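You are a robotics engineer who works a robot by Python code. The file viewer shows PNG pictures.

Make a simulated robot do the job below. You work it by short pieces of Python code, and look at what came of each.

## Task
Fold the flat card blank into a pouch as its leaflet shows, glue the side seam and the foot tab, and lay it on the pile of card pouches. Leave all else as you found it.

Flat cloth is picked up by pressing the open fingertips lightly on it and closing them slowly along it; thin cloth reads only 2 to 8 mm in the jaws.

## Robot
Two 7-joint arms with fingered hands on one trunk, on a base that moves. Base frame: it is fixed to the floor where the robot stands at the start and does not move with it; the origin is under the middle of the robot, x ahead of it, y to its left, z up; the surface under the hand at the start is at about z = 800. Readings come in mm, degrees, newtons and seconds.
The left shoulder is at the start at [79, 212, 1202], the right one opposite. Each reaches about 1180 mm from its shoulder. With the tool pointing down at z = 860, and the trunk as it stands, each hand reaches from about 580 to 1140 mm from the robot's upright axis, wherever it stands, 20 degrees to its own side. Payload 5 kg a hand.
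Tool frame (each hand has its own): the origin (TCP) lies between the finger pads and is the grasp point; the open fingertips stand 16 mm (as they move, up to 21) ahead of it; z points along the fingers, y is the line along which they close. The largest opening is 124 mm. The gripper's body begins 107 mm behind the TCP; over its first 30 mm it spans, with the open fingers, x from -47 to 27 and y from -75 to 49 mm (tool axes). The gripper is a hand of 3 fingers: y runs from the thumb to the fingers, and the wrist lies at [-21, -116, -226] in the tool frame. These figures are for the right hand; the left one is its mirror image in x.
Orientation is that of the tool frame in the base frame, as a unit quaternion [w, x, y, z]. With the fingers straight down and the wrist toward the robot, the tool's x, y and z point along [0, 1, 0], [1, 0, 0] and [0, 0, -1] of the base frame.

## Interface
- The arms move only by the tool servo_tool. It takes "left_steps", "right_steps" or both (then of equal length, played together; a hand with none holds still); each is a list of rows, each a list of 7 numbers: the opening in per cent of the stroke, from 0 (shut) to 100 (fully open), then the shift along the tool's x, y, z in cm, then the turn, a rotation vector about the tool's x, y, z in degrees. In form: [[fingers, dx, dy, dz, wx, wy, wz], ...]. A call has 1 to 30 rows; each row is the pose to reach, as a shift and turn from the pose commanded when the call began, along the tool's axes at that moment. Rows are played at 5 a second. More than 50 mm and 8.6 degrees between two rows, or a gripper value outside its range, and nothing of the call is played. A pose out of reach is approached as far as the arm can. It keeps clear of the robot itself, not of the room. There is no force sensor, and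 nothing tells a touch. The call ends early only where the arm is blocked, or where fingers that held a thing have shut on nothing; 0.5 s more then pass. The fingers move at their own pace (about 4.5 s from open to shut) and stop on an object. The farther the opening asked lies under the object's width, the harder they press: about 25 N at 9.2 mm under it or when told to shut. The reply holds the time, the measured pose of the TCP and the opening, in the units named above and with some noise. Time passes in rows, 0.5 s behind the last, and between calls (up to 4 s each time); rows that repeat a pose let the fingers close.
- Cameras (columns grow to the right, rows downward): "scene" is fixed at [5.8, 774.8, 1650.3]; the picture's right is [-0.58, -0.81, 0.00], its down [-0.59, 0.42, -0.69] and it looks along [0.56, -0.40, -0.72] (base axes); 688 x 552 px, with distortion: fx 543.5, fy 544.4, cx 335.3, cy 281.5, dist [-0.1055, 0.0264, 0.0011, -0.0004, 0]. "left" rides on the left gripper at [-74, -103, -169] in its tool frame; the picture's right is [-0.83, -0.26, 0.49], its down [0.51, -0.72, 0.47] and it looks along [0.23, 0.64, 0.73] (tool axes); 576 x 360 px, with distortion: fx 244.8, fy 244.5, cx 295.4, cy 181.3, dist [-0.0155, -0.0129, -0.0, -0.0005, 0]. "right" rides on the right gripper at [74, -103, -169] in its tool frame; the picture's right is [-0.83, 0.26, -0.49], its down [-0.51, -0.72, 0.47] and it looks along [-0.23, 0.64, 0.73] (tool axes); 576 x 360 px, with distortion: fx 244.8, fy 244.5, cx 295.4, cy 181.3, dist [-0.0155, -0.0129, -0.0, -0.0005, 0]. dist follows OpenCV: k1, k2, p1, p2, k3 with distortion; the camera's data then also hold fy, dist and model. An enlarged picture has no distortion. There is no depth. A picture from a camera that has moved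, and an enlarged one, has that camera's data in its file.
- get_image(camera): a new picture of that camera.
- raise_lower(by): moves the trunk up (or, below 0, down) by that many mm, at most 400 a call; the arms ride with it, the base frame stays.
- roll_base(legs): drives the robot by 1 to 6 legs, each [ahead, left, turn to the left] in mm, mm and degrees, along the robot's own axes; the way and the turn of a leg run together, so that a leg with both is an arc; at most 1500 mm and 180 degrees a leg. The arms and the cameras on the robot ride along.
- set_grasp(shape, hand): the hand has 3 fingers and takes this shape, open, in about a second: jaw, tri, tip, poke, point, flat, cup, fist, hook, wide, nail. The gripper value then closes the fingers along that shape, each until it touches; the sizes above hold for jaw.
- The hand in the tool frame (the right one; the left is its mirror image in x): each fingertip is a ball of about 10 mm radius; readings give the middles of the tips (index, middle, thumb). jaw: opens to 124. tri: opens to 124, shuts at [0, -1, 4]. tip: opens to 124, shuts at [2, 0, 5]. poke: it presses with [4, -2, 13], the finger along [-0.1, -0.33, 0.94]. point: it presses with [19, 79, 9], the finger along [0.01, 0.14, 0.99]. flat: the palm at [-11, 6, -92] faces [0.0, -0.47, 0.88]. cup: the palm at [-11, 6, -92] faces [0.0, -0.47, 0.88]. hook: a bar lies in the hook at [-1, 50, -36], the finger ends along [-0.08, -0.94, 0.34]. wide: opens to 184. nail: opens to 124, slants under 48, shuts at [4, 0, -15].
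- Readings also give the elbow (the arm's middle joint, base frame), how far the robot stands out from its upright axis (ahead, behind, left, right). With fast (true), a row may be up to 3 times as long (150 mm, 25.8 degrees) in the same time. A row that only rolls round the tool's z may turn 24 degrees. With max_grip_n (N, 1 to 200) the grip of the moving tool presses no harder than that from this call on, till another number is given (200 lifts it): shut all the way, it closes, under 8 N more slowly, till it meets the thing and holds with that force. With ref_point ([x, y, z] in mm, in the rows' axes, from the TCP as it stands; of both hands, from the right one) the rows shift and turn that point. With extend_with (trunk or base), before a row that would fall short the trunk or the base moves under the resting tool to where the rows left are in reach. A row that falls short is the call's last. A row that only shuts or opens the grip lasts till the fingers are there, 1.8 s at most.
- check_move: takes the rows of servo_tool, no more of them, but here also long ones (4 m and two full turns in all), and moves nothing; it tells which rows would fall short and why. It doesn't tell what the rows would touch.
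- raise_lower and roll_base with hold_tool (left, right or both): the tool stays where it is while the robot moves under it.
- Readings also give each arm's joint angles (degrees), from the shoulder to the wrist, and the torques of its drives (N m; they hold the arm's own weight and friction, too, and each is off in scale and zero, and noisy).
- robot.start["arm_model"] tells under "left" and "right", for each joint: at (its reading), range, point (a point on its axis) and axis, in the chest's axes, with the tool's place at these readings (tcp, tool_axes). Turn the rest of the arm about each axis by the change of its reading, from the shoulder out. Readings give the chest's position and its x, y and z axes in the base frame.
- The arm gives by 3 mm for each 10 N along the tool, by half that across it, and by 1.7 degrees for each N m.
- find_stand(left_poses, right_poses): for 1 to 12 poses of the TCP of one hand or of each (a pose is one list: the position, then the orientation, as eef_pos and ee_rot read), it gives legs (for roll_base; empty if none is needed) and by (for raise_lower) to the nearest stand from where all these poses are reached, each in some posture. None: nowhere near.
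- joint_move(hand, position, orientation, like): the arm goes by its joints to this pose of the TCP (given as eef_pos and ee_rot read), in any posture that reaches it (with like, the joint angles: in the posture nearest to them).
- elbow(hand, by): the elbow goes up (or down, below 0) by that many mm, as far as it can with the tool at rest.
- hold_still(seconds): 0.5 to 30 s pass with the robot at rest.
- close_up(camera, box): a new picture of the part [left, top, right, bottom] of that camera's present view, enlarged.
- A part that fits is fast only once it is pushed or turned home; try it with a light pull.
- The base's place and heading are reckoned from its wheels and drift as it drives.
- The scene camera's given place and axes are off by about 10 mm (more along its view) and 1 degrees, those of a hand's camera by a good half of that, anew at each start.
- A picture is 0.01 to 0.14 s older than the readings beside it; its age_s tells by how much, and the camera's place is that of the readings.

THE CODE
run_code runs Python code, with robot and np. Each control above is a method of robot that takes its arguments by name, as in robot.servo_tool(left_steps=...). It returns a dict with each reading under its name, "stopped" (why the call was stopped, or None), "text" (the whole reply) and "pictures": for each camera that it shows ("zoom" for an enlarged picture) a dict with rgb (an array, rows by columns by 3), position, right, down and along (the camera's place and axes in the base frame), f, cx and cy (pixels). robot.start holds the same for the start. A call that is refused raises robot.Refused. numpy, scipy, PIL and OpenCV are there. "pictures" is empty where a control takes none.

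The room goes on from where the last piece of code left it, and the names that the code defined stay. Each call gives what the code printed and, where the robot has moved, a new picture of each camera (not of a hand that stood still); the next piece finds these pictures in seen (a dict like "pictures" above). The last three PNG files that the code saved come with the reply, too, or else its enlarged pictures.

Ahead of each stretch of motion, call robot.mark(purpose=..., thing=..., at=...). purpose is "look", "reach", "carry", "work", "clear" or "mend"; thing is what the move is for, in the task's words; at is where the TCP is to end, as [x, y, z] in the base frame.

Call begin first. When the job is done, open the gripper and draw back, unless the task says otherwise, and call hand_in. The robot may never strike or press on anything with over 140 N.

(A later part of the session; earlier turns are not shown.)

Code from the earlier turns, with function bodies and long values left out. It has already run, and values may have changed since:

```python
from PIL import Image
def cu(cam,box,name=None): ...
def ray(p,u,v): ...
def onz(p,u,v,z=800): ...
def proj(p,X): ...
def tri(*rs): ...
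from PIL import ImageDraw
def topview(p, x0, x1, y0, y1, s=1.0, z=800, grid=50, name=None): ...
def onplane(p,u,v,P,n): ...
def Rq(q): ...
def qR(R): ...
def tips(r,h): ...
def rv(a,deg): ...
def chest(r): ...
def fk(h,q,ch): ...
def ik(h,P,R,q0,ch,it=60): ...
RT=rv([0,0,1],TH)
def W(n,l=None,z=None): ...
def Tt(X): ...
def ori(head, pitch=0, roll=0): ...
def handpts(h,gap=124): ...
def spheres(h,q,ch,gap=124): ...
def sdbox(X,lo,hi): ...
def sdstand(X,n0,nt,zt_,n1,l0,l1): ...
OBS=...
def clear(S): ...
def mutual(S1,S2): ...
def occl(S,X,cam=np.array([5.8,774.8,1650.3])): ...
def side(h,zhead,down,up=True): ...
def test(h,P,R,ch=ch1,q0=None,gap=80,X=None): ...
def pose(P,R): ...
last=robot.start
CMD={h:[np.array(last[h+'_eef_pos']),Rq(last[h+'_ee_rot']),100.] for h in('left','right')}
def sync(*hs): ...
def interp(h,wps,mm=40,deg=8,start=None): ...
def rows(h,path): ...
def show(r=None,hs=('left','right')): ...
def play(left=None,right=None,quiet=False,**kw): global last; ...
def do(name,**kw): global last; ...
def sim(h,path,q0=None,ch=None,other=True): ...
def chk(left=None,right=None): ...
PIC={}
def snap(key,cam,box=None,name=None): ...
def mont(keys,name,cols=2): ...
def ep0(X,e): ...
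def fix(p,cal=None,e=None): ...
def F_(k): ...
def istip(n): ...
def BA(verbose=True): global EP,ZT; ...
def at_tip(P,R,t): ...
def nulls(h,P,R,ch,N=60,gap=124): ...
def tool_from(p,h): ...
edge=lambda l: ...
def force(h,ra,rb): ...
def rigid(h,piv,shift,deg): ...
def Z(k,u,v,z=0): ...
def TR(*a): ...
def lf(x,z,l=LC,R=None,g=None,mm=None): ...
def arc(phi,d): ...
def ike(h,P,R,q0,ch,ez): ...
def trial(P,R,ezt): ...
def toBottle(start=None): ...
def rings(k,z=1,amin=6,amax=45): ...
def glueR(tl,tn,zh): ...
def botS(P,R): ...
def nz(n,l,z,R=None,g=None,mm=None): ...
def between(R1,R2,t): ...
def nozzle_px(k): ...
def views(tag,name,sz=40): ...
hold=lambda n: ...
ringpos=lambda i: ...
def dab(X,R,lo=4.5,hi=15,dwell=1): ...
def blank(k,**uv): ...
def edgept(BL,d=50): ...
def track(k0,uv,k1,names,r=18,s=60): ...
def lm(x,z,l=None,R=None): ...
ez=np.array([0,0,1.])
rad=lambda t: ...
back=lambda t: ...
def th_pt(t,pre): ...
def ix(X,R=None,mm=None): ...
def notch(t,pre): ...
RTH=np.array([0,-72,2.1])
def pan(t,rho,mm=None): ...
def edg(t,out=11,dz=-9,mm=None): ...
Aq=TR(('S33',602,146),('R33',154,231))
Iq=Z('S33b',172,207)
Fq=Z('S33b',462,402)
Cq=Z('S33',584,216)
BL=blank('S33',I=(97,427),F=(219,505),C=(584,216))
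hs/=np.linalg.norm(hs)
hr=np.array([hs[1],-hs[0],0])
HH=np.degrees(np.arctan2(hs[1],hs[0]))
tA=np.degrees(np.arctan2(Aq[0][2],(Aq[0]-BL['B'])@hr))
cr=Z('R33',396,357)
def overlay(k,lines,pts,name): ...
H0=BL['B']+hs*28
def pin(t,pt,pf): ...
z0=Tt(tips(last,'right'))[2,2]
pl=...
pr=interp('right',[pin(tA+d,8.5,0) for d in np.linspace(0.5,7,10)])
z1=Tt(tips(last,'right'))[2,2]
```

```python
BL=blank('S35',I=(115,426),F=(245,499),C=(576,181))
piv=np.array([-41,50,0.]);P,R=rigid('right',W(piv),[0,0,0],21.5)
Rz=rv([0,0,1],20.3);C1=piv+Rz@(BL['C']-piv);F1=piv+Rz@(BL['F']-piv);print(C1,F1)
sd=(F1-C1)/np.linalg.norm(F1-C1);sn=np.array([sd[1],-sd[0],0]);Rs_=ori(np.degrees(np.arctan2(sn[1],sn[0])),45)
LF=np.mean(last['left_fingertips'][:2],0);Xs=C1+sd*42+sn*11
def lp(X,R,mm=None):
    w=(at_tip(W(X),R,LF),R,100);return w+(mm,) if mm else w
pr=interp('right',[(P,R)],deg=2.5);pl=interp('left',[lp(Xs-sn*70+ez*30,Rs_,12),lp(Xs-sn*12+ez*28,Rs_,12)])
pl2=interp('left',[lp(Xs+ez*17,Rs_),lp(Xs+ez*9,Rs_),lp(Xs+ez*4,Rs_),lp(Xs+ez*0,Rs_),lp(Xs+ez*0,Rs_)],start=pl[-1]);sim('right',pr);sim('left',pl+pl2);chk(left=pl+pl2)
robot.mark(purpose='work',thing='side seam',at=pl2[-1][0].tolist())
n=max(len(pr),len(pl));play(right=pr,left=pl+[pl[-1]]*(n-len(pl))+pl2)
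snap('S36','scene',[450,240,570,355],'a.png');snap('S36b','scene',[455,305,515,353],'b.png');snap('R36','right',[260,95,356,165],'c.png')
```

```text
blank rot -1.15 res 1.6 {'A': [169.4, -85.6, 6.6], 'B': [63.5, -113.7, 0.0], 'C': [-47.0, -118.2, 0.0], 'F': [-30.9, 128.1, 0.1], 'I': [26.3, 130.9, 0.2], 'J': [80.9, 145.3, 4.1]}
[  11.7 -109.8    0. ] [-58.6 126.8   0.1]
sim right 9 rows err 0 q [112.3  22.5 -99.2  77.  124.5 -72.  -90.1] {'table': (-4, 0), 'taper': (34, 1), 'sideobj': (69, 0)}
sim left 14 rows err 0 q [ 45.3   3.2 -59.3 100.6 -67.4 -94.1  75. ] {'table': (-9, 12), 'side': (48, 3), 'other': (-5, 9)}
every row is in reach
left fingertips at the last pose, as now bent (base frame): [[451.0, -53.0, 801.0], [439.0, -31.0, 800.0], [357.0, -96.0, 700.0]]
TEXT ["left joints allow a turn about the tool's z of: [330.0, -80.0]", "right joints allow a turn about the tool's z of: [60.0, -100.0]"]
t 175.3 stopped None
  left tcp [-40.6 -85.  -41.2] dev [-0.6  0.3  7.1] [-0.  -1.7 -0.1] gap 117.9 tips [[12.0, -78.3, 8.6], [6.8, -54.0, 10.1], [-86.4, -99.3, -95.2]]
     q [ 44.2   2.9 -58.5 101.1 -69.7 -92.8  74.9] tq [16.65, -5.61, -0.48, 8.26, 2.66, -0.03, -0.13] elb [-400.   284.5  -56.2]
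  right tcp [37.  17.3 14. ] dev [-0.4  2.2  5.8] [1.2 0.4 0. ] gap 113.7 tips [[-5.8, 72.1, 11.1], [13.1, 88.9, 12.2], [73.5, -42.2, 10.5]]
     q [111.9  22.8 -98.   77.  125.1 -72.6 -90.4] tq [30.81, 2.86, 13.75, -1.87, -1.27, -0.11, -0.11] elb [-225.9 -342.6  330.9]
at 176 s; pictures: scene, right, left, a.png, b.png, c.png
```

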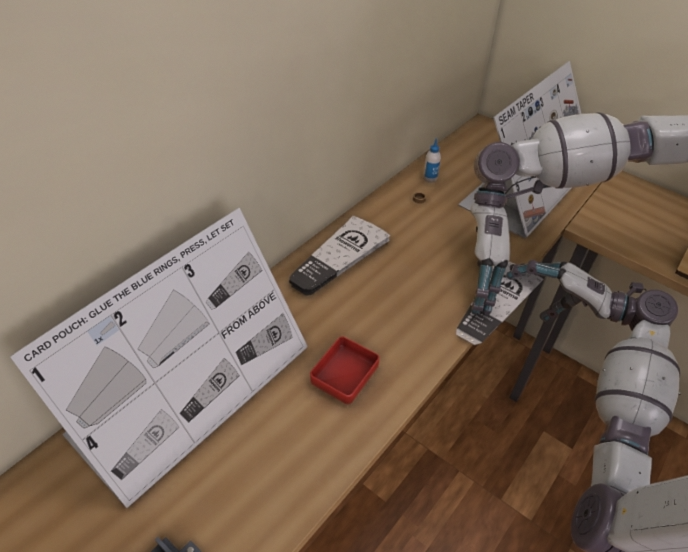

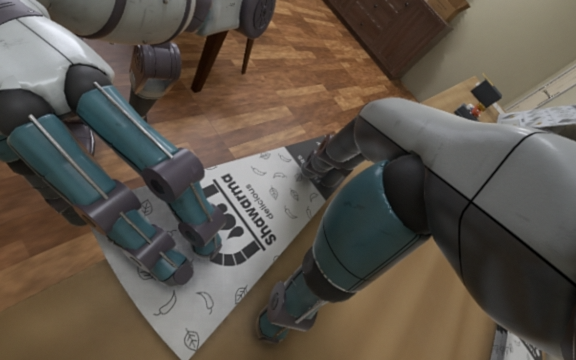

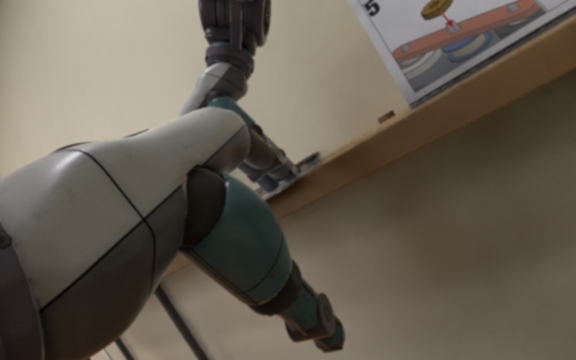

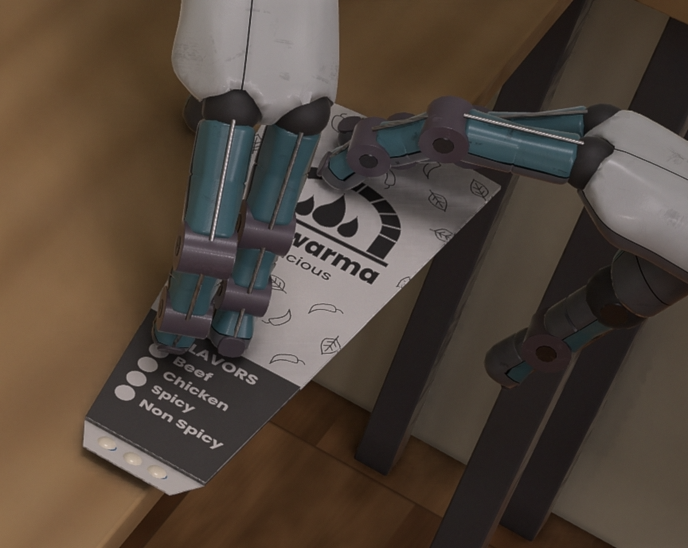

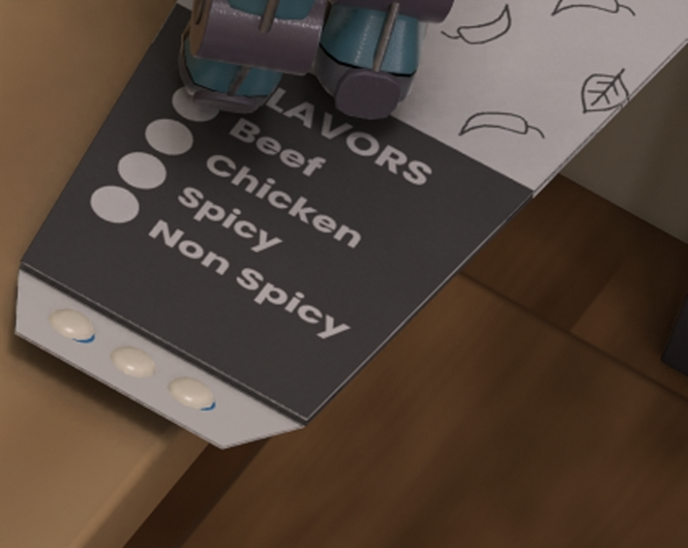

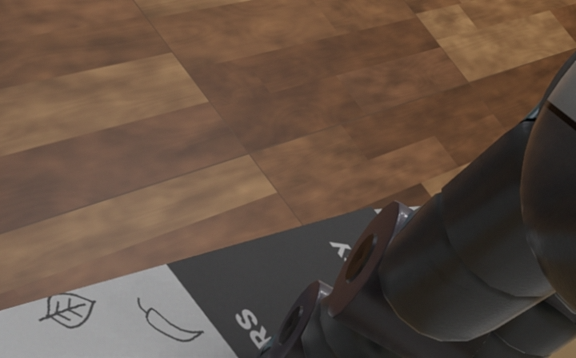

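```python
Iq=Z('S36b',20,266);Fq=Z('S36b',305,425);Gq=Z('S36b',222,447,4.5);print(Iq,Fq,Gq,'C',Z('S36',501,187),'table side',Z('S36b',125,547,-30))
th_=(Iq-Fq)/np.linalg.norm(Iq-Fq);to=np.array([-th_[1],th_[0],0]);HT=np.degrees(np.arctan2(-to[1],-to[0]));print(HT)
LM=np.array(last['left_fingertips'][1])*.5+np.array([16,70.5,5.1])*.5
def tb(u,x,z,hd=-72,mm=None):
    R=ori(hd,45);w=(at_tip(W(Fq+th_*u+to*x+ez*z),R,LM),R,100);return w+(mm,) if mm else w
u0=(-32.5-Fq[0])/th_[0]+0.8;print(u0)
Pc=CMD['left'][0]
pl=interp('left',[(Pc+[0,0,14],),(Pc+RT@[-12,0,32],),lp([-75,0,30],ori(-12,45),36),tb(u0-28,22,6,-66,40),tb(u0-8,19,-14),tb(u0-1,14,-14)],deg=8.3)
pl2=interp('left',[tb(u0,13.5,-12),tb(u0,13.5,-7),tb(u0,14.5,-1),tb(u0+.5,*arc(15,17)),tb(u0+3,*arc(30,18.5)),tb(u0+7,*arc(45,19),hd=-76),tb(u0+11,*arc(58,18.5),hd=-81)],start=pl[-1])
sim('left',pl+pl2);chk(left=pl+pl2)
robot.mark(purpose='work',thing='foot tab',at=pl2[-1][0].tolist())
play(left=pl);snap('S37','scene',[455,305,515,353],'a.png')
play(left=pl2);show(hs=['right']);snap('S38','scene',[445,295,525,359],'b.png');snap('L38','left',[220,130,350,230],'c.png')
```

```text
[ 18.  146.2   0. ] [-39.  143.2   0. ] [-31.8 160.8   4.5] C [ -51.9 -104.6   -0. ] table side [-21.9 164.4 -30. ]
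-87.02964493369343
7.342674235324818
sim left 22 rows err 64 q [ 128.5   61.8 -147.   108.5 -126.2  -45.8  172. ] {'table': (-23, 21), 'side': (62, 0), 'tray': (50, 21), 'other': (17, 21)}
every row is in reach
left fingertips at the last pose, as now bent (base frame): [[341.0, 158.0, 815.0], [364.0, 166.0, 815.0], [310.0, 256.0, 715.0]]
TEXT ["left joints allow a turn about the tool's z of: [230.0, -200.0]"]
t 182.5 stopped None
  left tcp [-65.3 204.5 -62.4] dev [ 0.1  0.1 -0.3] [-0.5 -0.1 -0. ] gap 116.1 tips [[-57.0, 151.8, -14.2], [-33.4, 158.4, -14.3], [-80.0, 251.0, -115.6]]
     q [ 16.8  47.5  -9.2 110.9 -53.9  37.5  92.4] tq [15.82, 17.54, 6.01, 12.16, 1.76, -0.17, 0.13] elb [-491.9  666.9   74.8]
TEXT ["left joints allow a turn about the tool's z of: [360.0, -190.0]"]
t 184.9 stopped None
  left tcp [-45.4 206.1 -33. ] dev [ 0.   0.8 -0.6] [-0.4 -0.3 -0.3] gap 115.8 tips [[-45.9, 152.6, 15.0], [-22.9, 155.7, 14.9], [-52.2, 254.5, -86.1]]
     q [ 25.6  49.9 -12.3 106.6 -51.2  47.5  93.5] tq [21.33, 18.73, 6.48, 11.02, 1.99, 0.07, 0.07] elb [-440.3  671.6   82.6]
t 184.9 stopped None
  right tcp [37.7 16.2 15. ] dev [0.3 1.2 6.8] [ 1.2  0.4 -0.1] gap 113.7 tips [[-5.0, 71.2, 12.1], [14.8, 85.6, 11.7], [70.3, -40.6, 10.1]]
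     q [112.   22.7 -98.   76.9 125.1 -72.7 -90.3] tq [29.33, 2.7, 10.43, -2.07, -1.51, -0.56, -0.21] elb [-227.2 -340.   334.6]
at 186 s; pictures: scene, right, left, a.png, b.png, c.png
```

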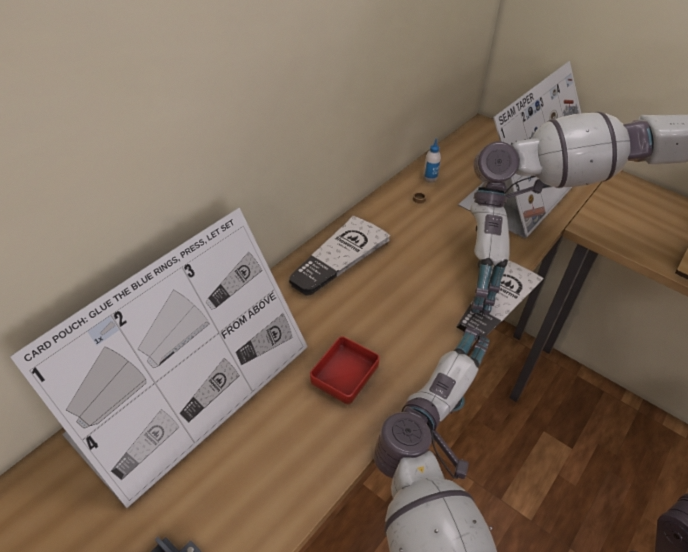

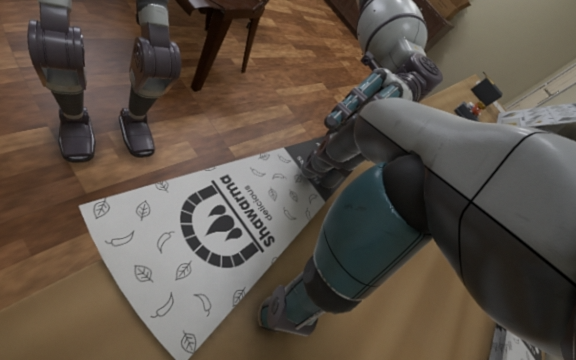

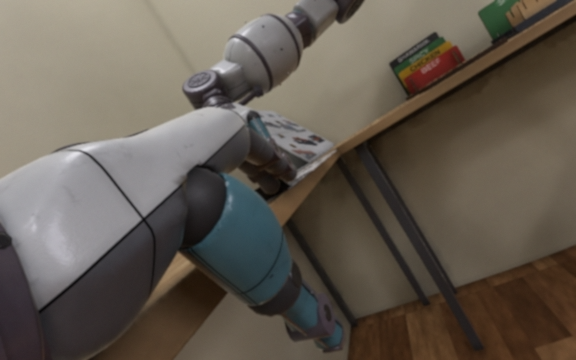

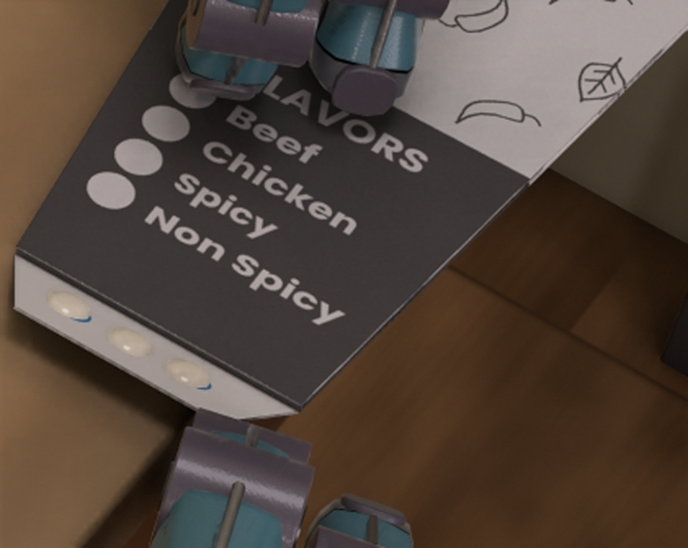

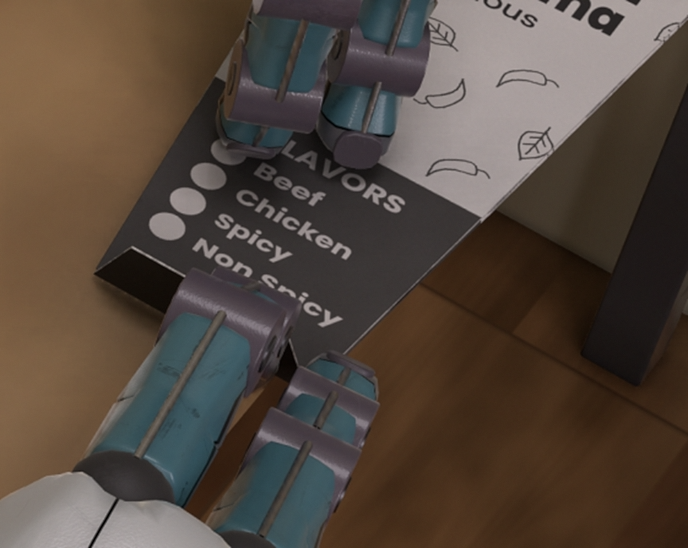

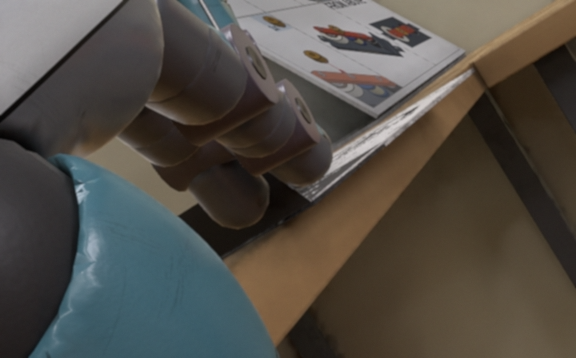

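```python
OBS['table']=lambda X:sdbox(X,[-20,-640,-32],[440,1500,-1])
def tb(u,x,z,hd=-75,roll=-3):
    R=ori(hd,45,roll);return (at_tip(W(Fq+th_*u+to*(x-1)+ez*z),R,LM),R,100)
pl=interp('left',[tb(21,*arc(72,17.5),hd=-79,roll=-1),tb(24,*arc(86,16.7),hd=-77,roll=-2)]+[tb(28,*arc(p,d)) for p,d in[(100,16.5),(113,16.2),(124,15.8),(132,15)]]+[tb(28,-9.5,8),tb(28,-9,4),tb(28,-9,1),tb(28,-9,-0.5)])
sim('left',pl[:4]);sim('left',pl);chk(left=pl)
robot.mark(purpose='work',thing='foot tab',at=pl[-1][0].tolist())
r0=last;play(left=pl);show(hs=['right']);print(force('left',r0,last),last['left_fingertips'])
snap('S39','scene',[445,295,525,359],'a.png');snap('L39','left',[240,140,350,220],'b.png');snap('R39','right',[60,100,360,360],'c.png')
```

```text
sim left 4 rows err 0 q [ 24.9  49.9 -14.  109.7 -54.3  38.7  99.8] {'table': (2, 0), 'tray': (66, 0), 'other': (38, 3)}
sim left 10 rows err 0 q [ 25.   48.6 -14.7 108.2 -54.4  39.2  98.2] {'table': (-11, 9), 'tray': (66, 0), 'other': (35, 5)}
every row is in reach
left fingertips at the last pose, as now bent (base frame): [[357.0, 140.0, 800.0], [378.0, 149.0, 799.0], [311.0, 231.0, 700.0]]
TEXT ["left joints allow a turn about the tool's z of: [250.0, -200.0]"]
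t 190.2 stopped None
  left tcp [-42.3 182.3 -41.8] dev [ 0.1 -0.3  5.9] [-1.4 -0.5 -0.1] gap 118.9 tips [[-35.3, 129.8, 8.9], [-10.0, 133.8, 10.6], [-57.4, 229.6, -95.6]]
     q [ 24.4  47.6 -13.4 108.2 -53.6  40.1  97.2] tq [11.88, 18.27, 3.71, 4.8, -0.37, 0.21, -0.09] elb [-453.9  658.6   74.1]
t 190.2 stopped None
  right tcp [37.9 16.8 14.7] dev [0.6 1.7 6.5] [ 1.2  0.2 -0.1] gap 110.0 tips [[-4.7, 71.7, 11.7], [14.8, 85.9, 12.8], [71.4, -41.3, 11.0]]
     q [111.9  22.7 -98.   76.8 125.1 -72.7 -90.4] tq [29.5, 3.48, 10.89, -1.8, -1.09, -0.61, 0.0] elb [-227.2 -340.   334.6]
[ 0.8 -2.5 13.3] [[-9.2, 72.7, 3.4], [16.2, 76.6, 3.2], [0.2, -73.2, 1.2]]
at 191 s; pictures: scene, left, a.png, b.png, c.png
```

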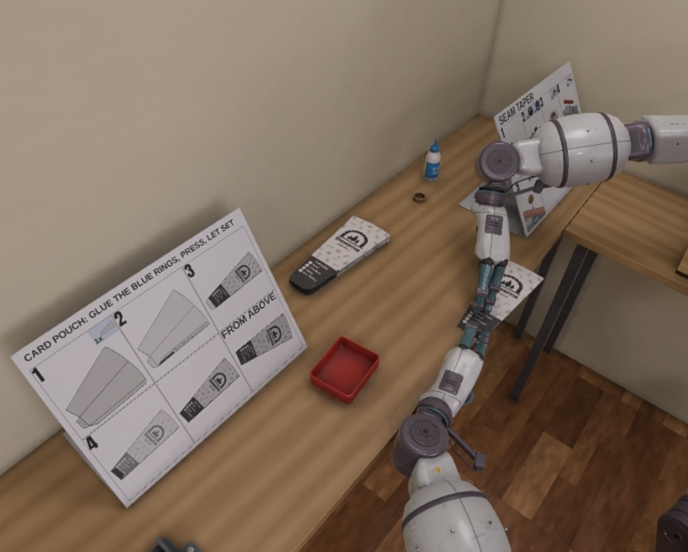

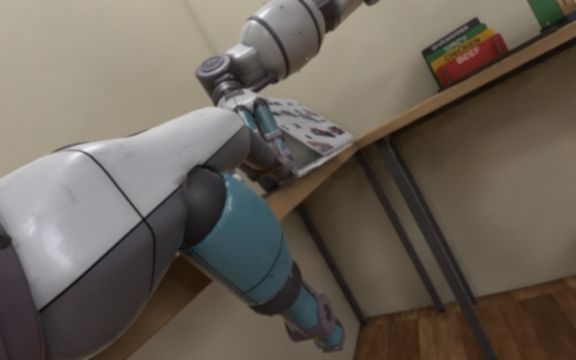

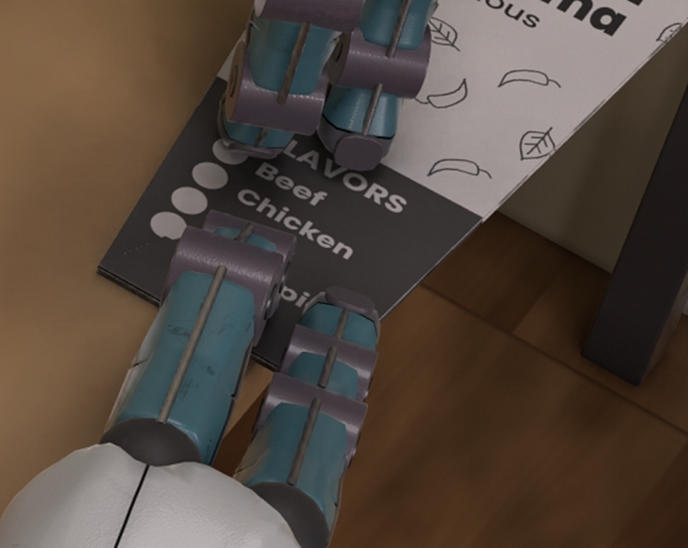

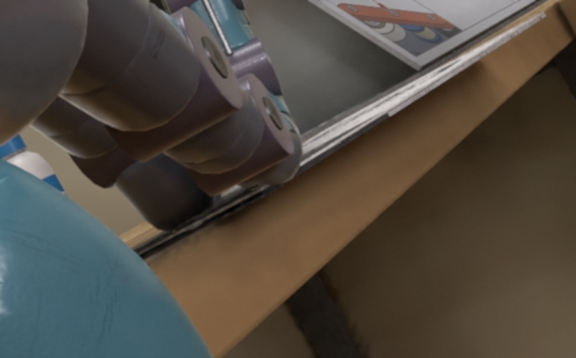

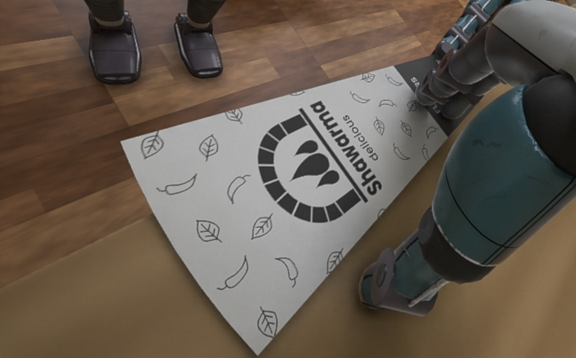

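```python
robot.mark(purpose='work',thing='glued seam and foot tab',at=CMD['left'][0].tolist())
do('hold_still',seconds=30);show();print(last['left_fingertips'],last['right_fingertips'])
snap('S40','scene',[445,295,525,359],'a.png');snap('L40','left',[240,140,350,220],'b.png')
```

```text
t 221.2 stopped None
  left tcp [-41.6 179.7 -37.2] dev [ 0.9 -2.8 10.5] [-1.7 -0.6 -0.3] gap 116.2 tips [[-34.1, 130.1, 9.7], [-12.0, 133.3, 11.3], [-57.0, 226.2, -90.4]]
     q [ 24.5  47.4 -13.3 108.3 -53.3  40.2  97.2] tq [4.04, 20.04, 1.63, 0.1, -1.84, 0.33, -0.2] elb [-450.   656.9   70. ]
  right tcp [38.  16.5 15.1] dev [0.6 1.4 6.9] [ 1.4  0.4 -0.1] gap 113.4 tips [[-4.7, 71.4, 12.4], [13.8, 85.8, 12.9], [71.9, -40.9, 9.1]]
     q [111.9  22.7 -98.   76.8 125.1 -72.6 -90.4] tq [29.86, 2.45, 11.19, -2.22, -1.07, -0.8, -0.03] elb [-227.2 -340.   334.6]
[[-7.6, 68.1, 4.5], [14.4, 71.8, 4.5], [-0.6, -72.3, 0.9]] [[8.1, 69.0, 4.8], [-15.2, 71.7, 5.0], [0.8, -66.8, 3.8]]
at 222 s; pictures: scene, a.png, b.png
```

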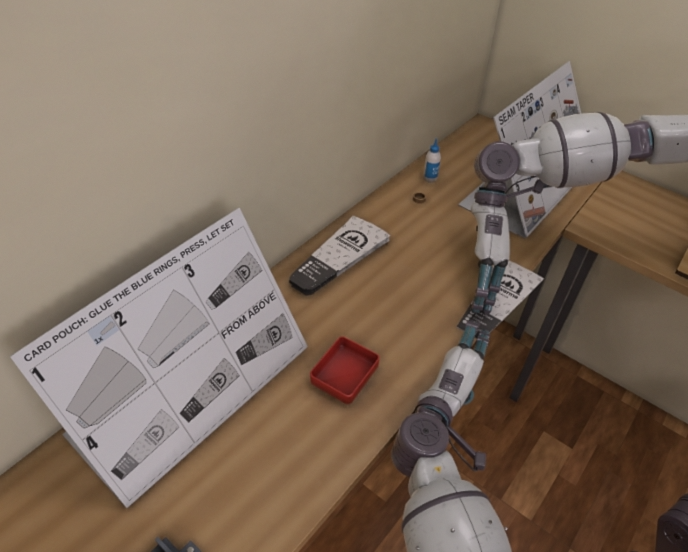

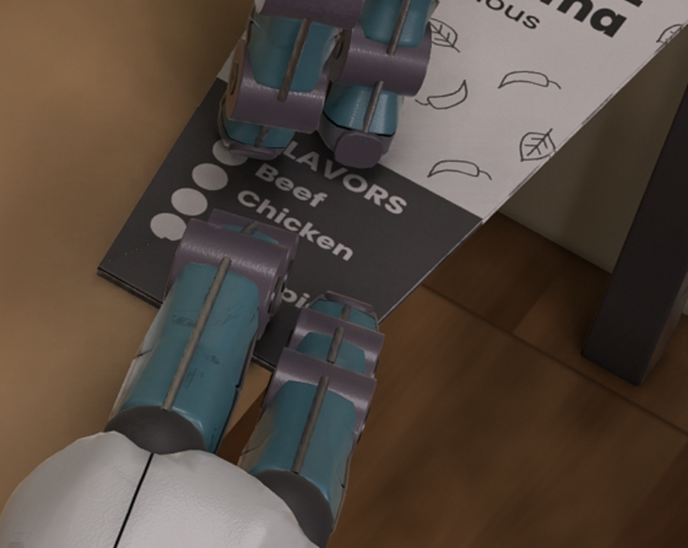

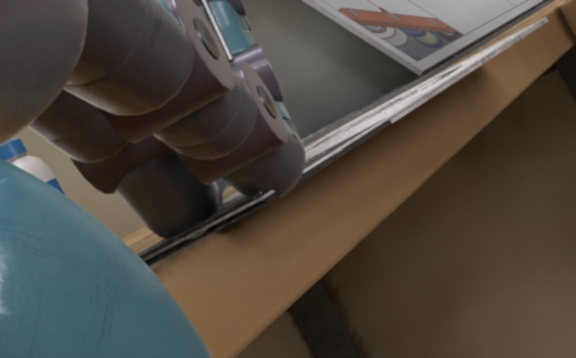

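```python
do('hold_still',seconds=30);show()
dz=(np.array(last['left_eef_pos'])-CMD['left'][0])[2]
pl=interp('left',[(CMD['left'][0]+[0,0,dz+8],)],mm=4)
robot.mark(purpose='clear',thing='foot tab',at=pl[-1][0].tolist())
play(left=pl)
snap('S41','scene',[445,295,525,359],'a.png');snap('L41','left',[240,140,350,220],'b.png')
```

```text
t 253.7 stopped None
  left tcp [-41.8 179.7 -37.2] dev [ 0.7 -2.9 10.5] [-1.8 -0.7  0. ] gap 116.4 tips [[-34.1, 130.2, 9.7], [-10.1, 133.1, 11.9], [-56.9, 226.6, -91.9]]
     q [ 24.5  47.4 -13.3 108.3 -53.3  40.2  97.1] tq [5.01, 19.78, 2.43, 0.0, -1.7, 0.55, -0.22] elb [-450.   656.9   70. ]
  right tcp [37.4 16.3 15.7] dev [0.  1.2 7.5] [ 1.5  0.4 -0.2] gap 111.2 tips [[-5.2, 71.3, 13.1], [13.4, 85.7, 13.6], [71.0, -42.9, 10.8]]
     q [111.8  22.8 -98.   76.8 125.2 -72.6 -90.4] tq [30.7, 2.78, 11.14, -1.43, -1.52, -0.41, -0.25] elb [-226.5 -343.3  333.4]
TEXT ["left joints allow a turn about the tool's z of: [250.0, -190.0]"]
t 255.3 stopped None
  left tcp [-42.6 182.3 -28.3] dev [-0.2 -0.2  0.9] [-0.5  0.  -0.1] gap 114.7 tips [[-37.4, 135.0, 10.0], [-12.8, 137.8, 13.2], [-58.3, 230.5, -81.7]]
     q [ 25.   49.7 -14.1 110.1 -54.2  38.6 100. ] tq [17.44, 19.13, 6.41, 8.89, 1.03, -0.05, -0.03] elb [-447.2  669.7   83.6]
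at 256 s; pictures: scene, left, a.png, b.png
```

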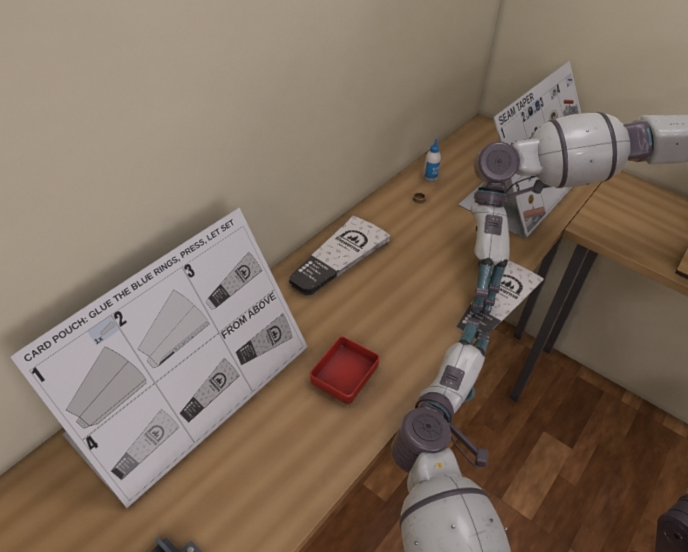

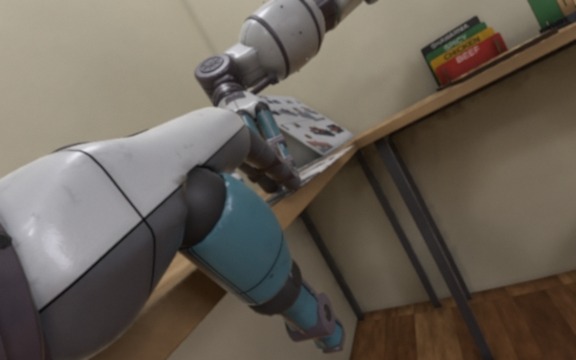

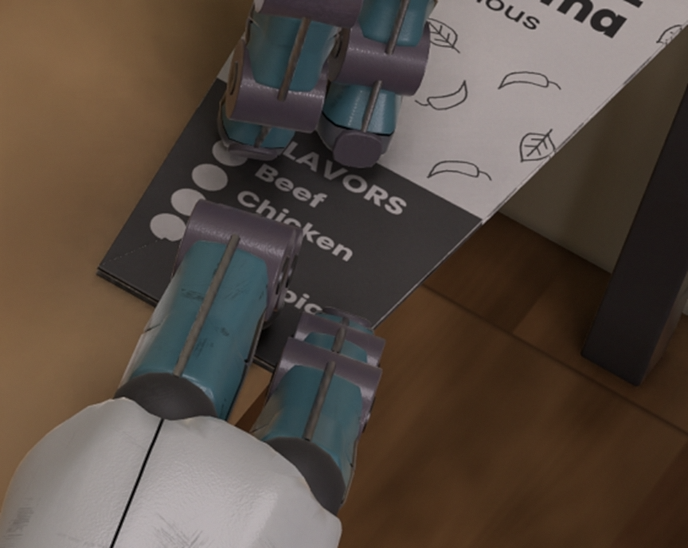

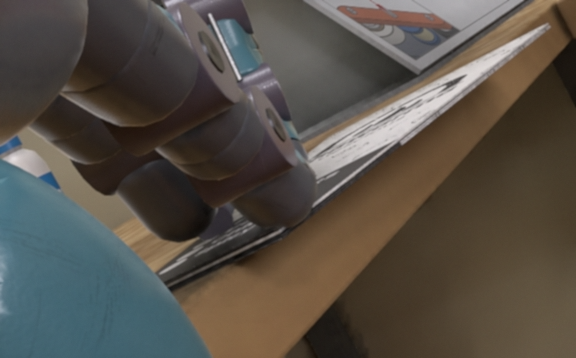

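```python
snap('S42','scene',[280,205,400,301]);topview(F_('S42'),620,840,70,390,3,z=817,grid=0,name='a.png')
print([Z('S1b',*uv,17) for uv in[(403,27),(574,114),(336,277),(215,207),(125,293),(212,352)]],[Z('S1b',*uv,2) for uv in[(570,141),(332,300),(215,385)]])
Rp=ori(9.4,87);Pp=at_tip(W(-35,-5,0),Rp,[0,0,4.5])
pl=interp('left',[(CMD['left'][0]+[0,0,14],None,100,7),(CMD['left'][0]+RT@[-50,-10,26],ori(-62,50),85),(W(-105,70,0),ori(-10,78),50),(Pp-Rp[:,2]*45,Rp,34)],mm=35,deg=7.5)
pl2=interp('left',[(Pp,)],mm=15,start=pl[-1]);Rd=ori(9.4,55)
pl3=interp('left',[(Pp+[0,0,60],),(Pp+RT@[20,10,130],ori(9.4,62)),(W(300,123,120),Rd),(W(305,123,62),Rd)],start=pl2[-1])
ch=chest(last);SR=spheres('right',last['right_joint angles'],ch);q=last['left_joint angles']
for P,R,g in pl+pl2+pl3:
    q,e1,e2=ik('left',P,R,q,ch);S=spheres('left',q,ch,g*1.24);print(q,round(e1),Tt(P),{k:v for k,v in clear(S).items() if v<50},mutual(S,SR))
chk(left=pl+pl2)
```

```text
[array([390. ,  30.4,  17. ]), array([280.7,  25.2,  17. ]), array([293.1, 195.3,  17. ]), array([368.7, 198.4,  17. ]), array([359.7, 270.1,  17. ]), array([303.2, 270.6,  17. ])] [array([278.9,  28.7,   2. ]), array([293.9, 196.8,   2. ]), array([297.7, 274.8,   2. ])]
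[ 25.1  50.5 -14.1 110.9 -54.7  37.9 101.2] 0 [-42.4 182.6 -22.2] {'table': 13} 31
[ 25.2  51.  -13.9 111.5 -54.8  37.6 102. ] 0 [-42.4 182.6 -15.2] {'table': 18} 30
[ 17.3  50.7 -10.9 118.  -55.   27.8  99.2] 0 [-67.4 177.6  -9.2] {'table': 28} 45
[  9.9  48.5  -8.3 123.8 -55.8  19.3  95.6] 0 [-92.4 172.6  -3.2] {'table': 45} 64
[  7.6  43.1  -8.2 125.7 -57.5  13.6  91.1] 0 [-94.  159.7  -2.8] {'table': 47} 62
[  5.5  35.7  -7.9 126.9 -59.2  10.   85.5] 0 [-95.6 146.9  -2.4] {'table': 49} 61
[  3.5  25.7  -6.8 127.3 -60.8   9.4  78.4] 0 [-97.1 134.1  -2. ] {} 59
[  1.6  13.4  -4.7 126.9 -61.4  12.2  69.5] 0 [-98.7 121.3  -1.6] {} 58
[  0.   -0.   -2.1 125.7 -60.   17.4  58.5] 0 [-100.3  108.5   -1.2] {} 58
[ -1.2 -12.6   0.2 123.7 -56.5  23.7  46.5] 0 [-101.9   95.6   -0.8] {} 59
[ -1.9 -22.1   1.4 120.9 -49.7  29.3  33. ] 0 [-103.4   82.8   -0.4] {} 61
[ -2.2 -23.   -2.6 117.4 -29.9  31.   10. ] 0 [-105.   70.    0.] {} 64
[  0.  -23.   -7.6 112.3 -12.5  35.1 -13.2] 0 [-97.9  42.3   0.9] {} 61
[  3.4 -23.  -11.9 106.2  -0.   42.4 -30.8] 0 [-90.8  14.6   1.7] {} 66
[  8.  -23.  -15.6  99.2   8.4  51.5 -43.8] 0 [-83.8 -13.1   2.6] {} 78
[  9.7 -23.  -14.5  98.4   8.7  50.8 -43.5] 0 [-69.  -10.6   1.8] {'table': 36} 65
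[ 11.3 -23.  -13.4  97.6   8.9  50.1 -43.1] 0 [-54.2  -8.2   1. ] {'table': 21} 53
[ 13.  -22.9 -12.3  96.7   9.1  49.4 -42.7] 0 [-39.4  -5.7   0.2] {'table': 7} 43
[ 12.4 -23.  -13.9 100.6  10.3  46.3 -45.2] 0 [-39.4  -5.7  30.2] {'table': 7} 38
[ 12.1 -23.  -15.5 104.4  12.   43.2 -48.1] 0 [-39.4  -5.7  60.2] {'table': 23} 37
[ 11.5 -23.  -18.1 109.8  23.6  35.5 -60. ] 0 [-34.4  -3.2  77.7] {'table': 38} 25
[ 11.8 -23.  -20.5 114.7  41.   30.1 -78. ] 0 [-29.4  -0.7  95.2] {} 17
[  13.1  -23.   -22.7  119.1   63.7   28.7 -101.5] 0 [-24.4   1.8 112.7] {} 14
[  15.7  -23.   -24.6  122.8   85.4   32.5 -124. ] 0 [-19.4   4.3 130.2] {} 16
[  19.8  -23.   -20.4  121.3   92.5   31.5 -128.9] 0 [ 16.1  17.5 129.1] {} -14
[  23.9  -23.   -16.2  119.5   99.1   30.6 -133.5] 0 [ 51.6  30.7 128. ] {} -26
[  28.1  -23.   -12.   117.2  105.3   29.7 -137.9] 0 [ 87.   43.8 126.8] {} -34
[  32.2  -22.9   -7.9  114.6  111.    28.8 -142.2] 0 [122.5  57.  125.7] {} -40
[  36.3  -22.7   -3.9  111.5  116.2   27.9 -146.2] 0 [158.   70.2 124.5] {} -18
[  40.5  -22.5    0.2  108.2  120.9   26.9 -150.1] 0 [193.5  83.4 123.4] {} -17
[  44.7  -22.3    4.1  104.4  125.3   25.7 -153.9] 0 [229.   96.6 122.3] {} -32
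[  49.   -22.     8.1  100.3  129.1   24.5 -157.6] 0 [264.5 109.8 121.1] {} -41
[  53.3  -21.4   11.9   95.7  132.5   23.3 -160.9] 0 [300. 123. 120.] {} -10
[  52.6  -21.8   13.4   93.3  129.1   19.8 -157.4] 0 [302.5 123.   91. ] {'table': 39} -15
[  52.1  -22.2   15.    90.6  124.2   16.4 -152.5] 0 [305. 123.  62.] {'table': 21} -27
every row is in reach
left fingertips at the last pose, as now bent (base frame): [[394.0, 3.0, 861.0], [385.0, 24.0, 871.0], [381.0, 5.0, 728.0]]
at 259 s; pictures: scene, a.png
```

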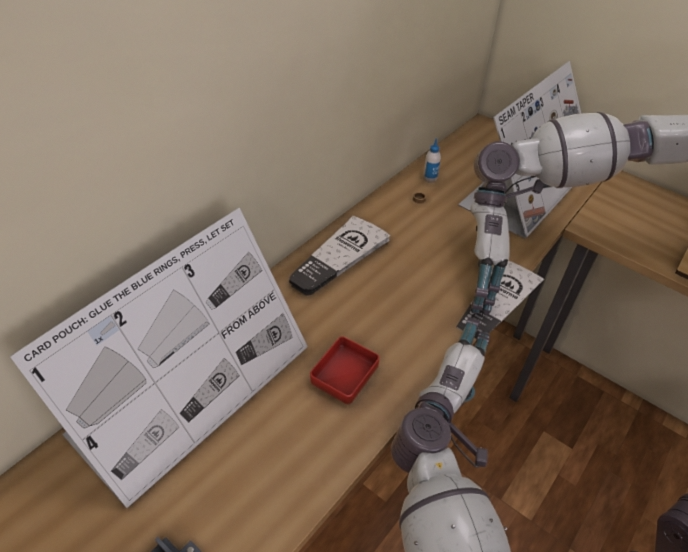

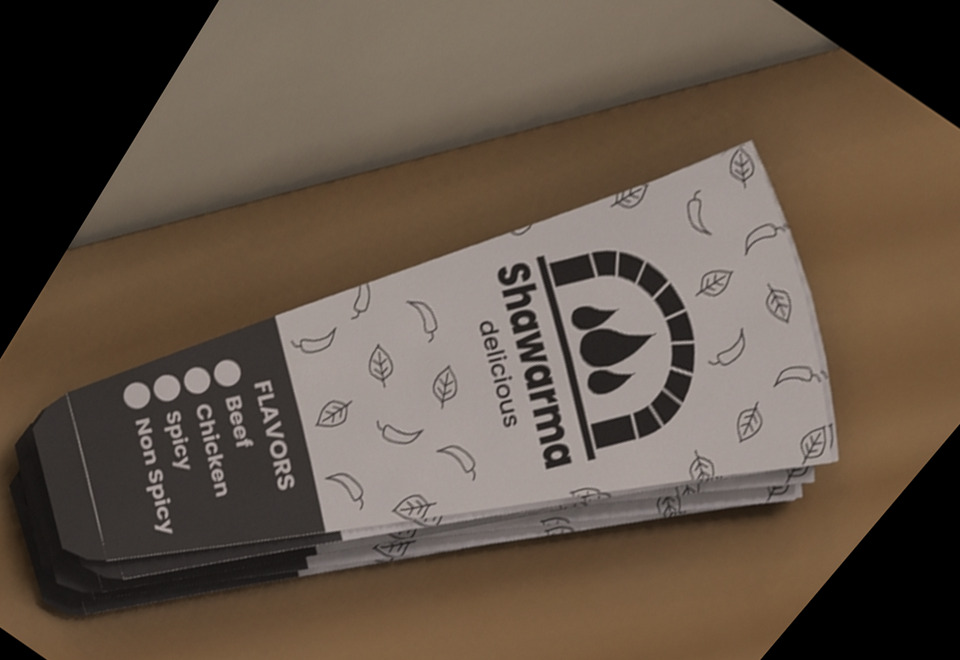

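```python
pl=interp('left',[(CMD['left'][0]+[0,0,14],None,100,7),(CMD['left'][0]+RT@[-45,-8,26],ori(-66,45),90),(W(-110,90,-5),ori(-18,50),60),(Pp-Rp[:,2]*42,Rp,32)],mm=35,deg=7.5)
q=last['left_joint angles']
for i,(P,R,g) in enumerate(pl+pl2+pl3):
    q,e1,e2=ik('left',P,R,q,ch);S=spheres('left',q,ch,g*1.24)
    if i%2: print(q,round(e1),Tt(P),{k:v for k,v in clear(S).items() if v<50},mutual(S,SR))
txt=robot.check_move(left_steps=rows('left',pl+pl2))['text'];assert txt.startswith('every')
robot.mark(purpose='reach',thing='pouch',at=Pp.tolist())
play(left=pl[:2],quiet=True);snap('S43','scene',[445,295,525,359],'a.png')
d=np.abs(PIC['S43']['rgb'][215:285,85:160].astype(float).mean(2)/PIC['S43']['rgb'].mean()-PIC['S41']['rgb'][215:285,85:160].astype(float).mean(2)/PIC['S41']['rgb'].mean());print('tab change',(d>.15).mean())
if (d>.15).mean()<.08:
    play(left=pl[2:]);print(last['left_fingertips']);show(hs=['right'])
    snap('S44','scene',[450,300,510,348],'b.png');snap('R44','right',[60,90,360,300],'c.png')
```

```text
[ 25.2  51.  -13.9 111.5 -54.8  37.6 102. ] 0 [-42.4 182.6 -15.2] {'table': 18} 30
[ 14.7  54.7 -12.2 123.3 -60.5  20.  104.4] 0 [-87.4 174.6  -3.2] {'table': 41} 57
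[ 23.1  64.1 -33.9 129.8 -63.8 -12.2 108.5] 0 [-93.9 150.4  -3.7] {'table': 39} 51
[ 27.4  59.1 -44.5 133.9 -53.4 -33.7  92. ] 0 [-100.3  126.2   -4.2] {'table': 40} 46
[ 26.8  47.9 -48.3 135.1 -55.4 -50.4  82.3] 0 [-106.8  102.1   -4.7] {'table': 45} 46
[ 26.2  36.7 -51.2 130.8 -68.6 -59.7  80.8] 0 [-105.8   75.3   -3.9] {} 47
[ 27.3  28.1 -53.8 122.  -86.8 -64.7  85.9] 0 [-97.5  46.   -1.8] {} 49
[  30.    20.3  -55.8  111.3 -101.9  -72.1   91.1] 0 [-89.2  16.7   0.3] {} 59
[  33.9   13.   -56.9   99.  -113.9  -81.5   95.5] 0 [-80.8 -12.6   2.4] {'table': 48} 75
[  35.5   13.3  -55.6   97.6 -112.4  -80.4   96.8] 0 [-54.2  -8.2   1. ] {'table': 21} 53
[  36.6   13.7  -54.4  100.6 -110.6  -78.1   94.1] 0 [-39.4  -5.7  30.2] {'table': 7} 38
[  36.    13.   -52.   109.8 -102.2  -73.1   83.9] 0 [-34.4  -3.2  77.7] {'table': 38} 25
[ 35.7   9.6 -47.7 119.1 -86.1 -70.4  67.9] 0 [-24.4   1.8 112.7] {} 14
[ 38.5   8.2 -42.2 121.4 -73.4 -69.9  59.3] 0 [ 16.1  17.5 129.1] {} -14
[ 42.8  10.2 -36.4 117.2 -65.4 -66.6  59.6] 0 [ 87.   43.8 126.8] {} -34
[ 47.3  12.1 -31.7 111.5 -58.4 -63.   60.1] 0 [158.   70.2 124.5] {} -18
[ 52.2  13.6 -28.1 104.4 -52.5 -58.9  60.7] 0 [229.   96.6 122.3] {} -32
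[ 57.6  14.8 -25.5  95.7 -47.8 -54.2  61.5] 0 [300. 123. 120.] {'table': 39} -10
[ 55.5  14.2 -26.1  90.6 -53.7 -50.7  68.9] 0 [305. 123.  62.] {'table': 7} -23
TEXT ["left joints allow a turn about the tool's z of: [250.0, -190.0]"]
tab change 0.10342857142857143
at 262 s; pictures: scene, left, a.png
```

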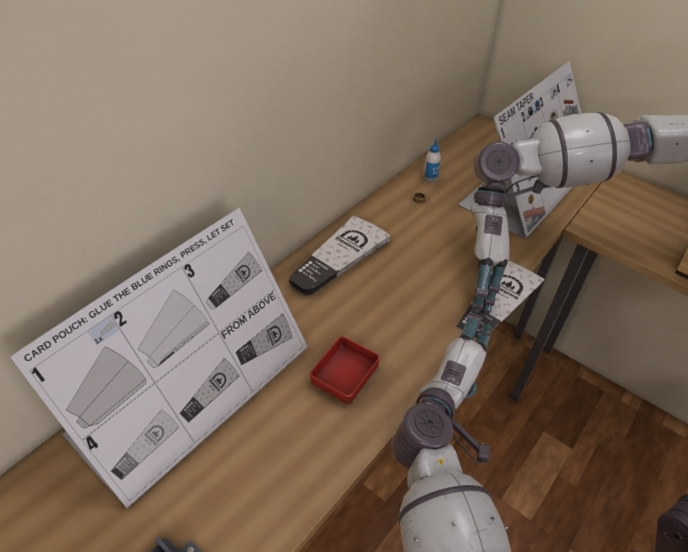

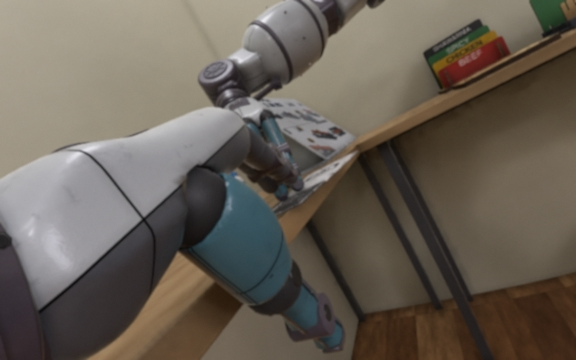

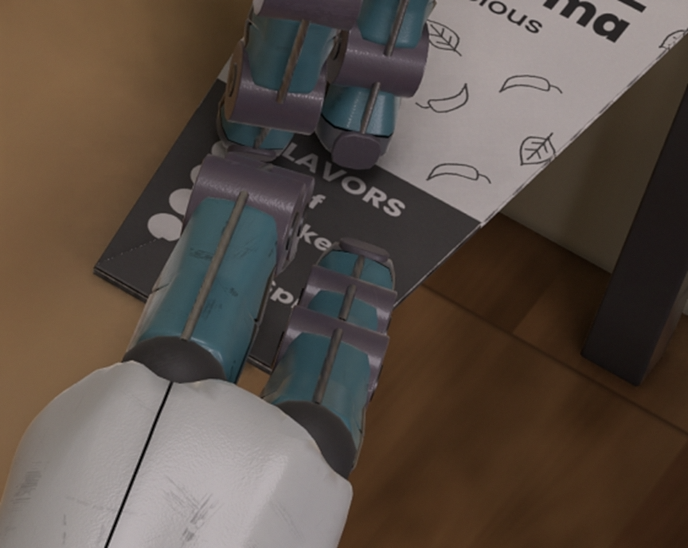

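```python
snap('L43','left',[250,150,360,230],'a.png')
robot.mark(purpose='reach',thing='pouch',at=Pp.tolist())
play(left=pl[2:]);print(last['left_fingertips']);show(hs=['right'])
snap('S44','scene',[450,255,560,350],'b.png');snap('R44','right',[60,90,360,300],'c.png')
```

```text
TEXT ["left joints allow a turn about the tool's z of: [240.0, -90.0]"]
t 267.7 stopped None
  left tcp [-81.5 -12.9   3.2] dev [-0.7 -0.3  0.8] [-0.3 -0.2  0.1] gap 40.6 tips [[-74.1, -19.8, 32.4], [-77.7, 3.5, 32.2], [-78.8, -13.0, -28.5]]
     q [  33.2   12.4  -56.1   98.9 -114.9  -80.9   96.1] tq [18.23, -4.06, 0.54, 16.3, -0.64, -0.01, 0.13] elb [-469.6  382.7  -68.8]
[[-8.1, 29.4, 4.7], [15.4, 29.4, 5.0], [-0.3, -31.5, 4.2]]
t 267.7 stopped None
  right tcp [39.1 16.5 15.7] dev [1.7 1.4 7.5] [1.4 0.5 0. ] gap 111.8 tips [[-3.7, 71.4, 13.1], [14.4, 86.4, 13.5], [72.7, -42.4, 10.5]]
     q [111.9  22.7 -98.   76.8 125.1 -72.7 -90.5] tq [30.45, 3.82, 11.31, -2.63, -1.54, -0.45, -0.1] elb [-228.3 -340.6  334.6]
at 268 s; pictures: scene, left, a.png, b.png, c.png
```

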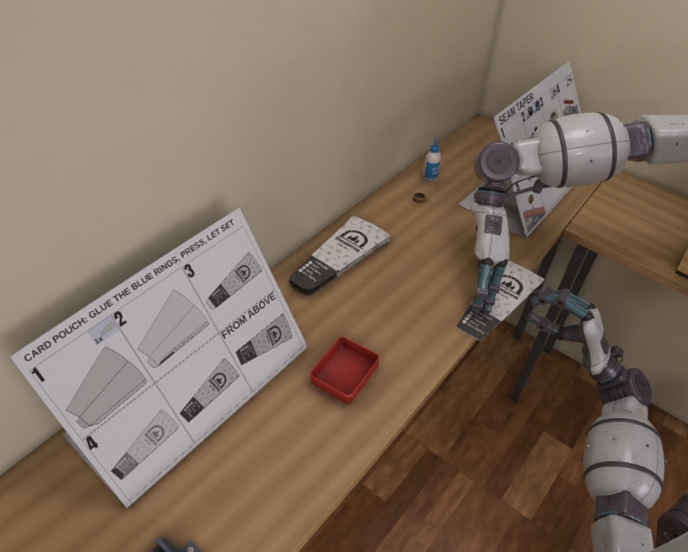

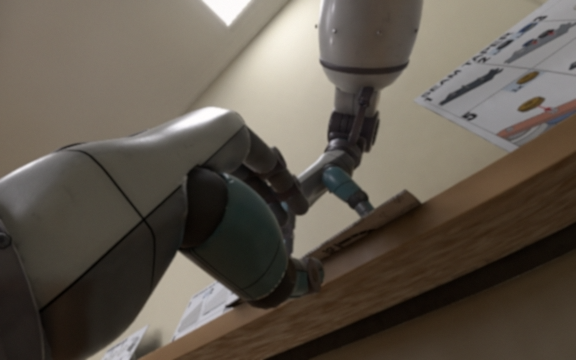

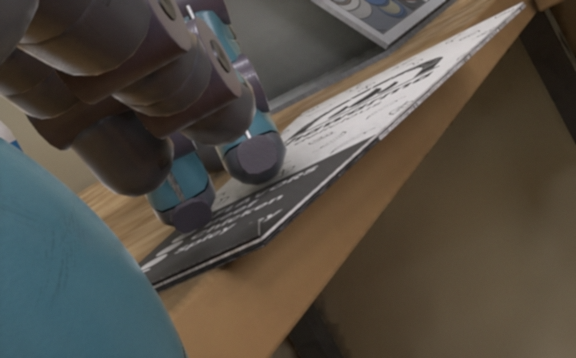

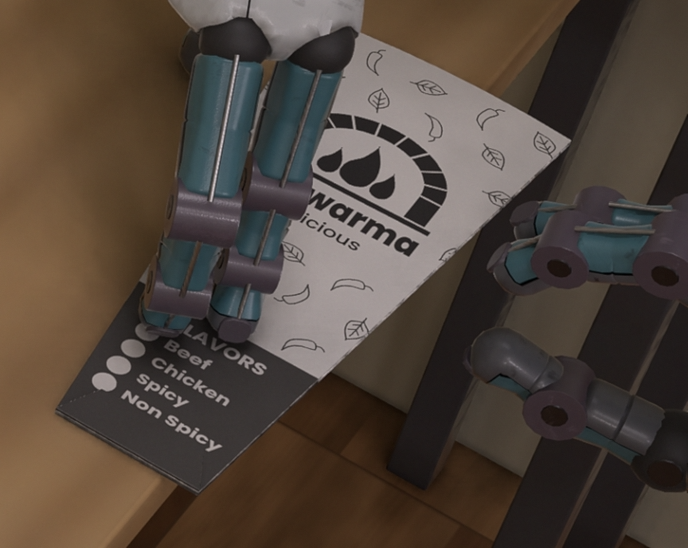

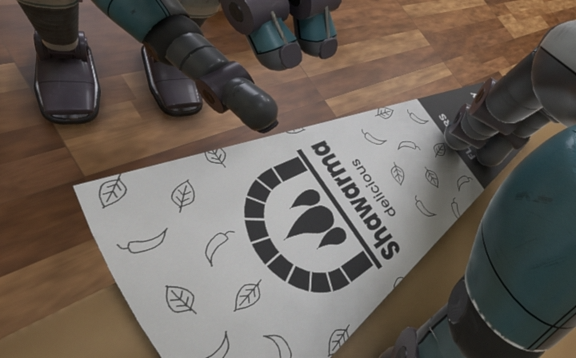

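```python
BL=blank('S44',C=(571,141),F=(198,493),I=(55,412));print(TR(('S44',571,140),('R44',73,185)),'thumb',TR(('S44',497,358),('R44',260,112)),Tt(tips(last,'left'))[2])
Pp=at_tip(W(-34.5,-8,-0.5),Rp,[0,0,4.5]);Ppark=W(25,-140,150);Rpark=ori(68)
pr=interp('right',[(CMD['right'][0]+[0,0,24],None,None,6),(W(50,-10,90),ori(108),None,30),(Ppark,Rpark,None,30)])
pl=interp('left',[(Pp,Rp,26)],mm=7);sim('right',pr);chk(right=pr)
robot.mark(purpose='reach',thing='pouch',at=Pp.tolist())
play(left=pl,right=pr)
snap('S45','scene',[450,255,560,350],'a.png');snap('S45b','scene',[505,255,565,303],'b.png');snap('L45','left',[270,160,430,300],'c.png')
```

```text
blank rot -1.63 res 0.7 {'A': [162.8, -74.0, 6.6], 'B': [56.7, -101.2, 0.0], 'C': [-53.8, -104.8, 0.0], 'F': [-35.6, 141.4, 0.1], 'I': [21.5, 143.7, 0.2], 'J': [76.3, 157.7, 4.1]}
(array([ -54.2, -103.7,    2.1]), array([0., 0.])) thumb (array([-78.6, -12.2, -28.3]), array([0.2, 0.2])) [-78.8 -13.  -28.5]
sim right 12 rows err 0 q [ 125.    47.8 -100.3   98.6  115.3  -52.4  -39.9] {'table': (0, 0), 'taper': (45, 6), 'sideobj': (69, 9)}
every row is in reach
right fingertips at the last pose, as now bent (base frame): [[479.0, -40.0, 945.0], [503.0, -41.0, 945.0], [464.0, -176.0, 948.0]]
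TEXT ["left joints allow a turn about the tool's z of: [240.0, -90.0]", "right joints allow a turn about the tool's z of: [190.0, -150.0]"]
t 274.3 stopped None
  left tcp [-40.6  -9.1  -0.6] dev [-1.7 -0.3 -0.3] [-0.2 -0.1 -0.3] gap 33.8 tips [[-33.1, -15.5, 25.3], [-37.8, 6.9, 24.6], [-38.4, -8.1, -27.7]]
     q [  35.8   12.5  -54.1   96.4 -112.5  -79.2   98. ] tq [22.77, -2.8, -0.05, 15.96, -0.64, -0.13, 0.02] elb [-448.4  380.1  -68.3]
  right tcp [  25.8 -139.8  149.4] dev [ 0.8  0.2 -0.6] [-0.   0.3 -0. ] gap 117.6 tips [[44.1, -72.8, 144.5], [66.0, -79.9, 144.2], [-2.9, -206.2, 147.7]]
     q [ 127.4   47.5 -103.6   98.7  117.3  -50.9  -40.7] tq [31.49, 0.62, 20.48, -4.41, 0.91, 0.42, -0.13] elb [-368.9 -490.8  440.6]
at 275 s; pictures: scene, right, left, a.png, b.png, c.png
```

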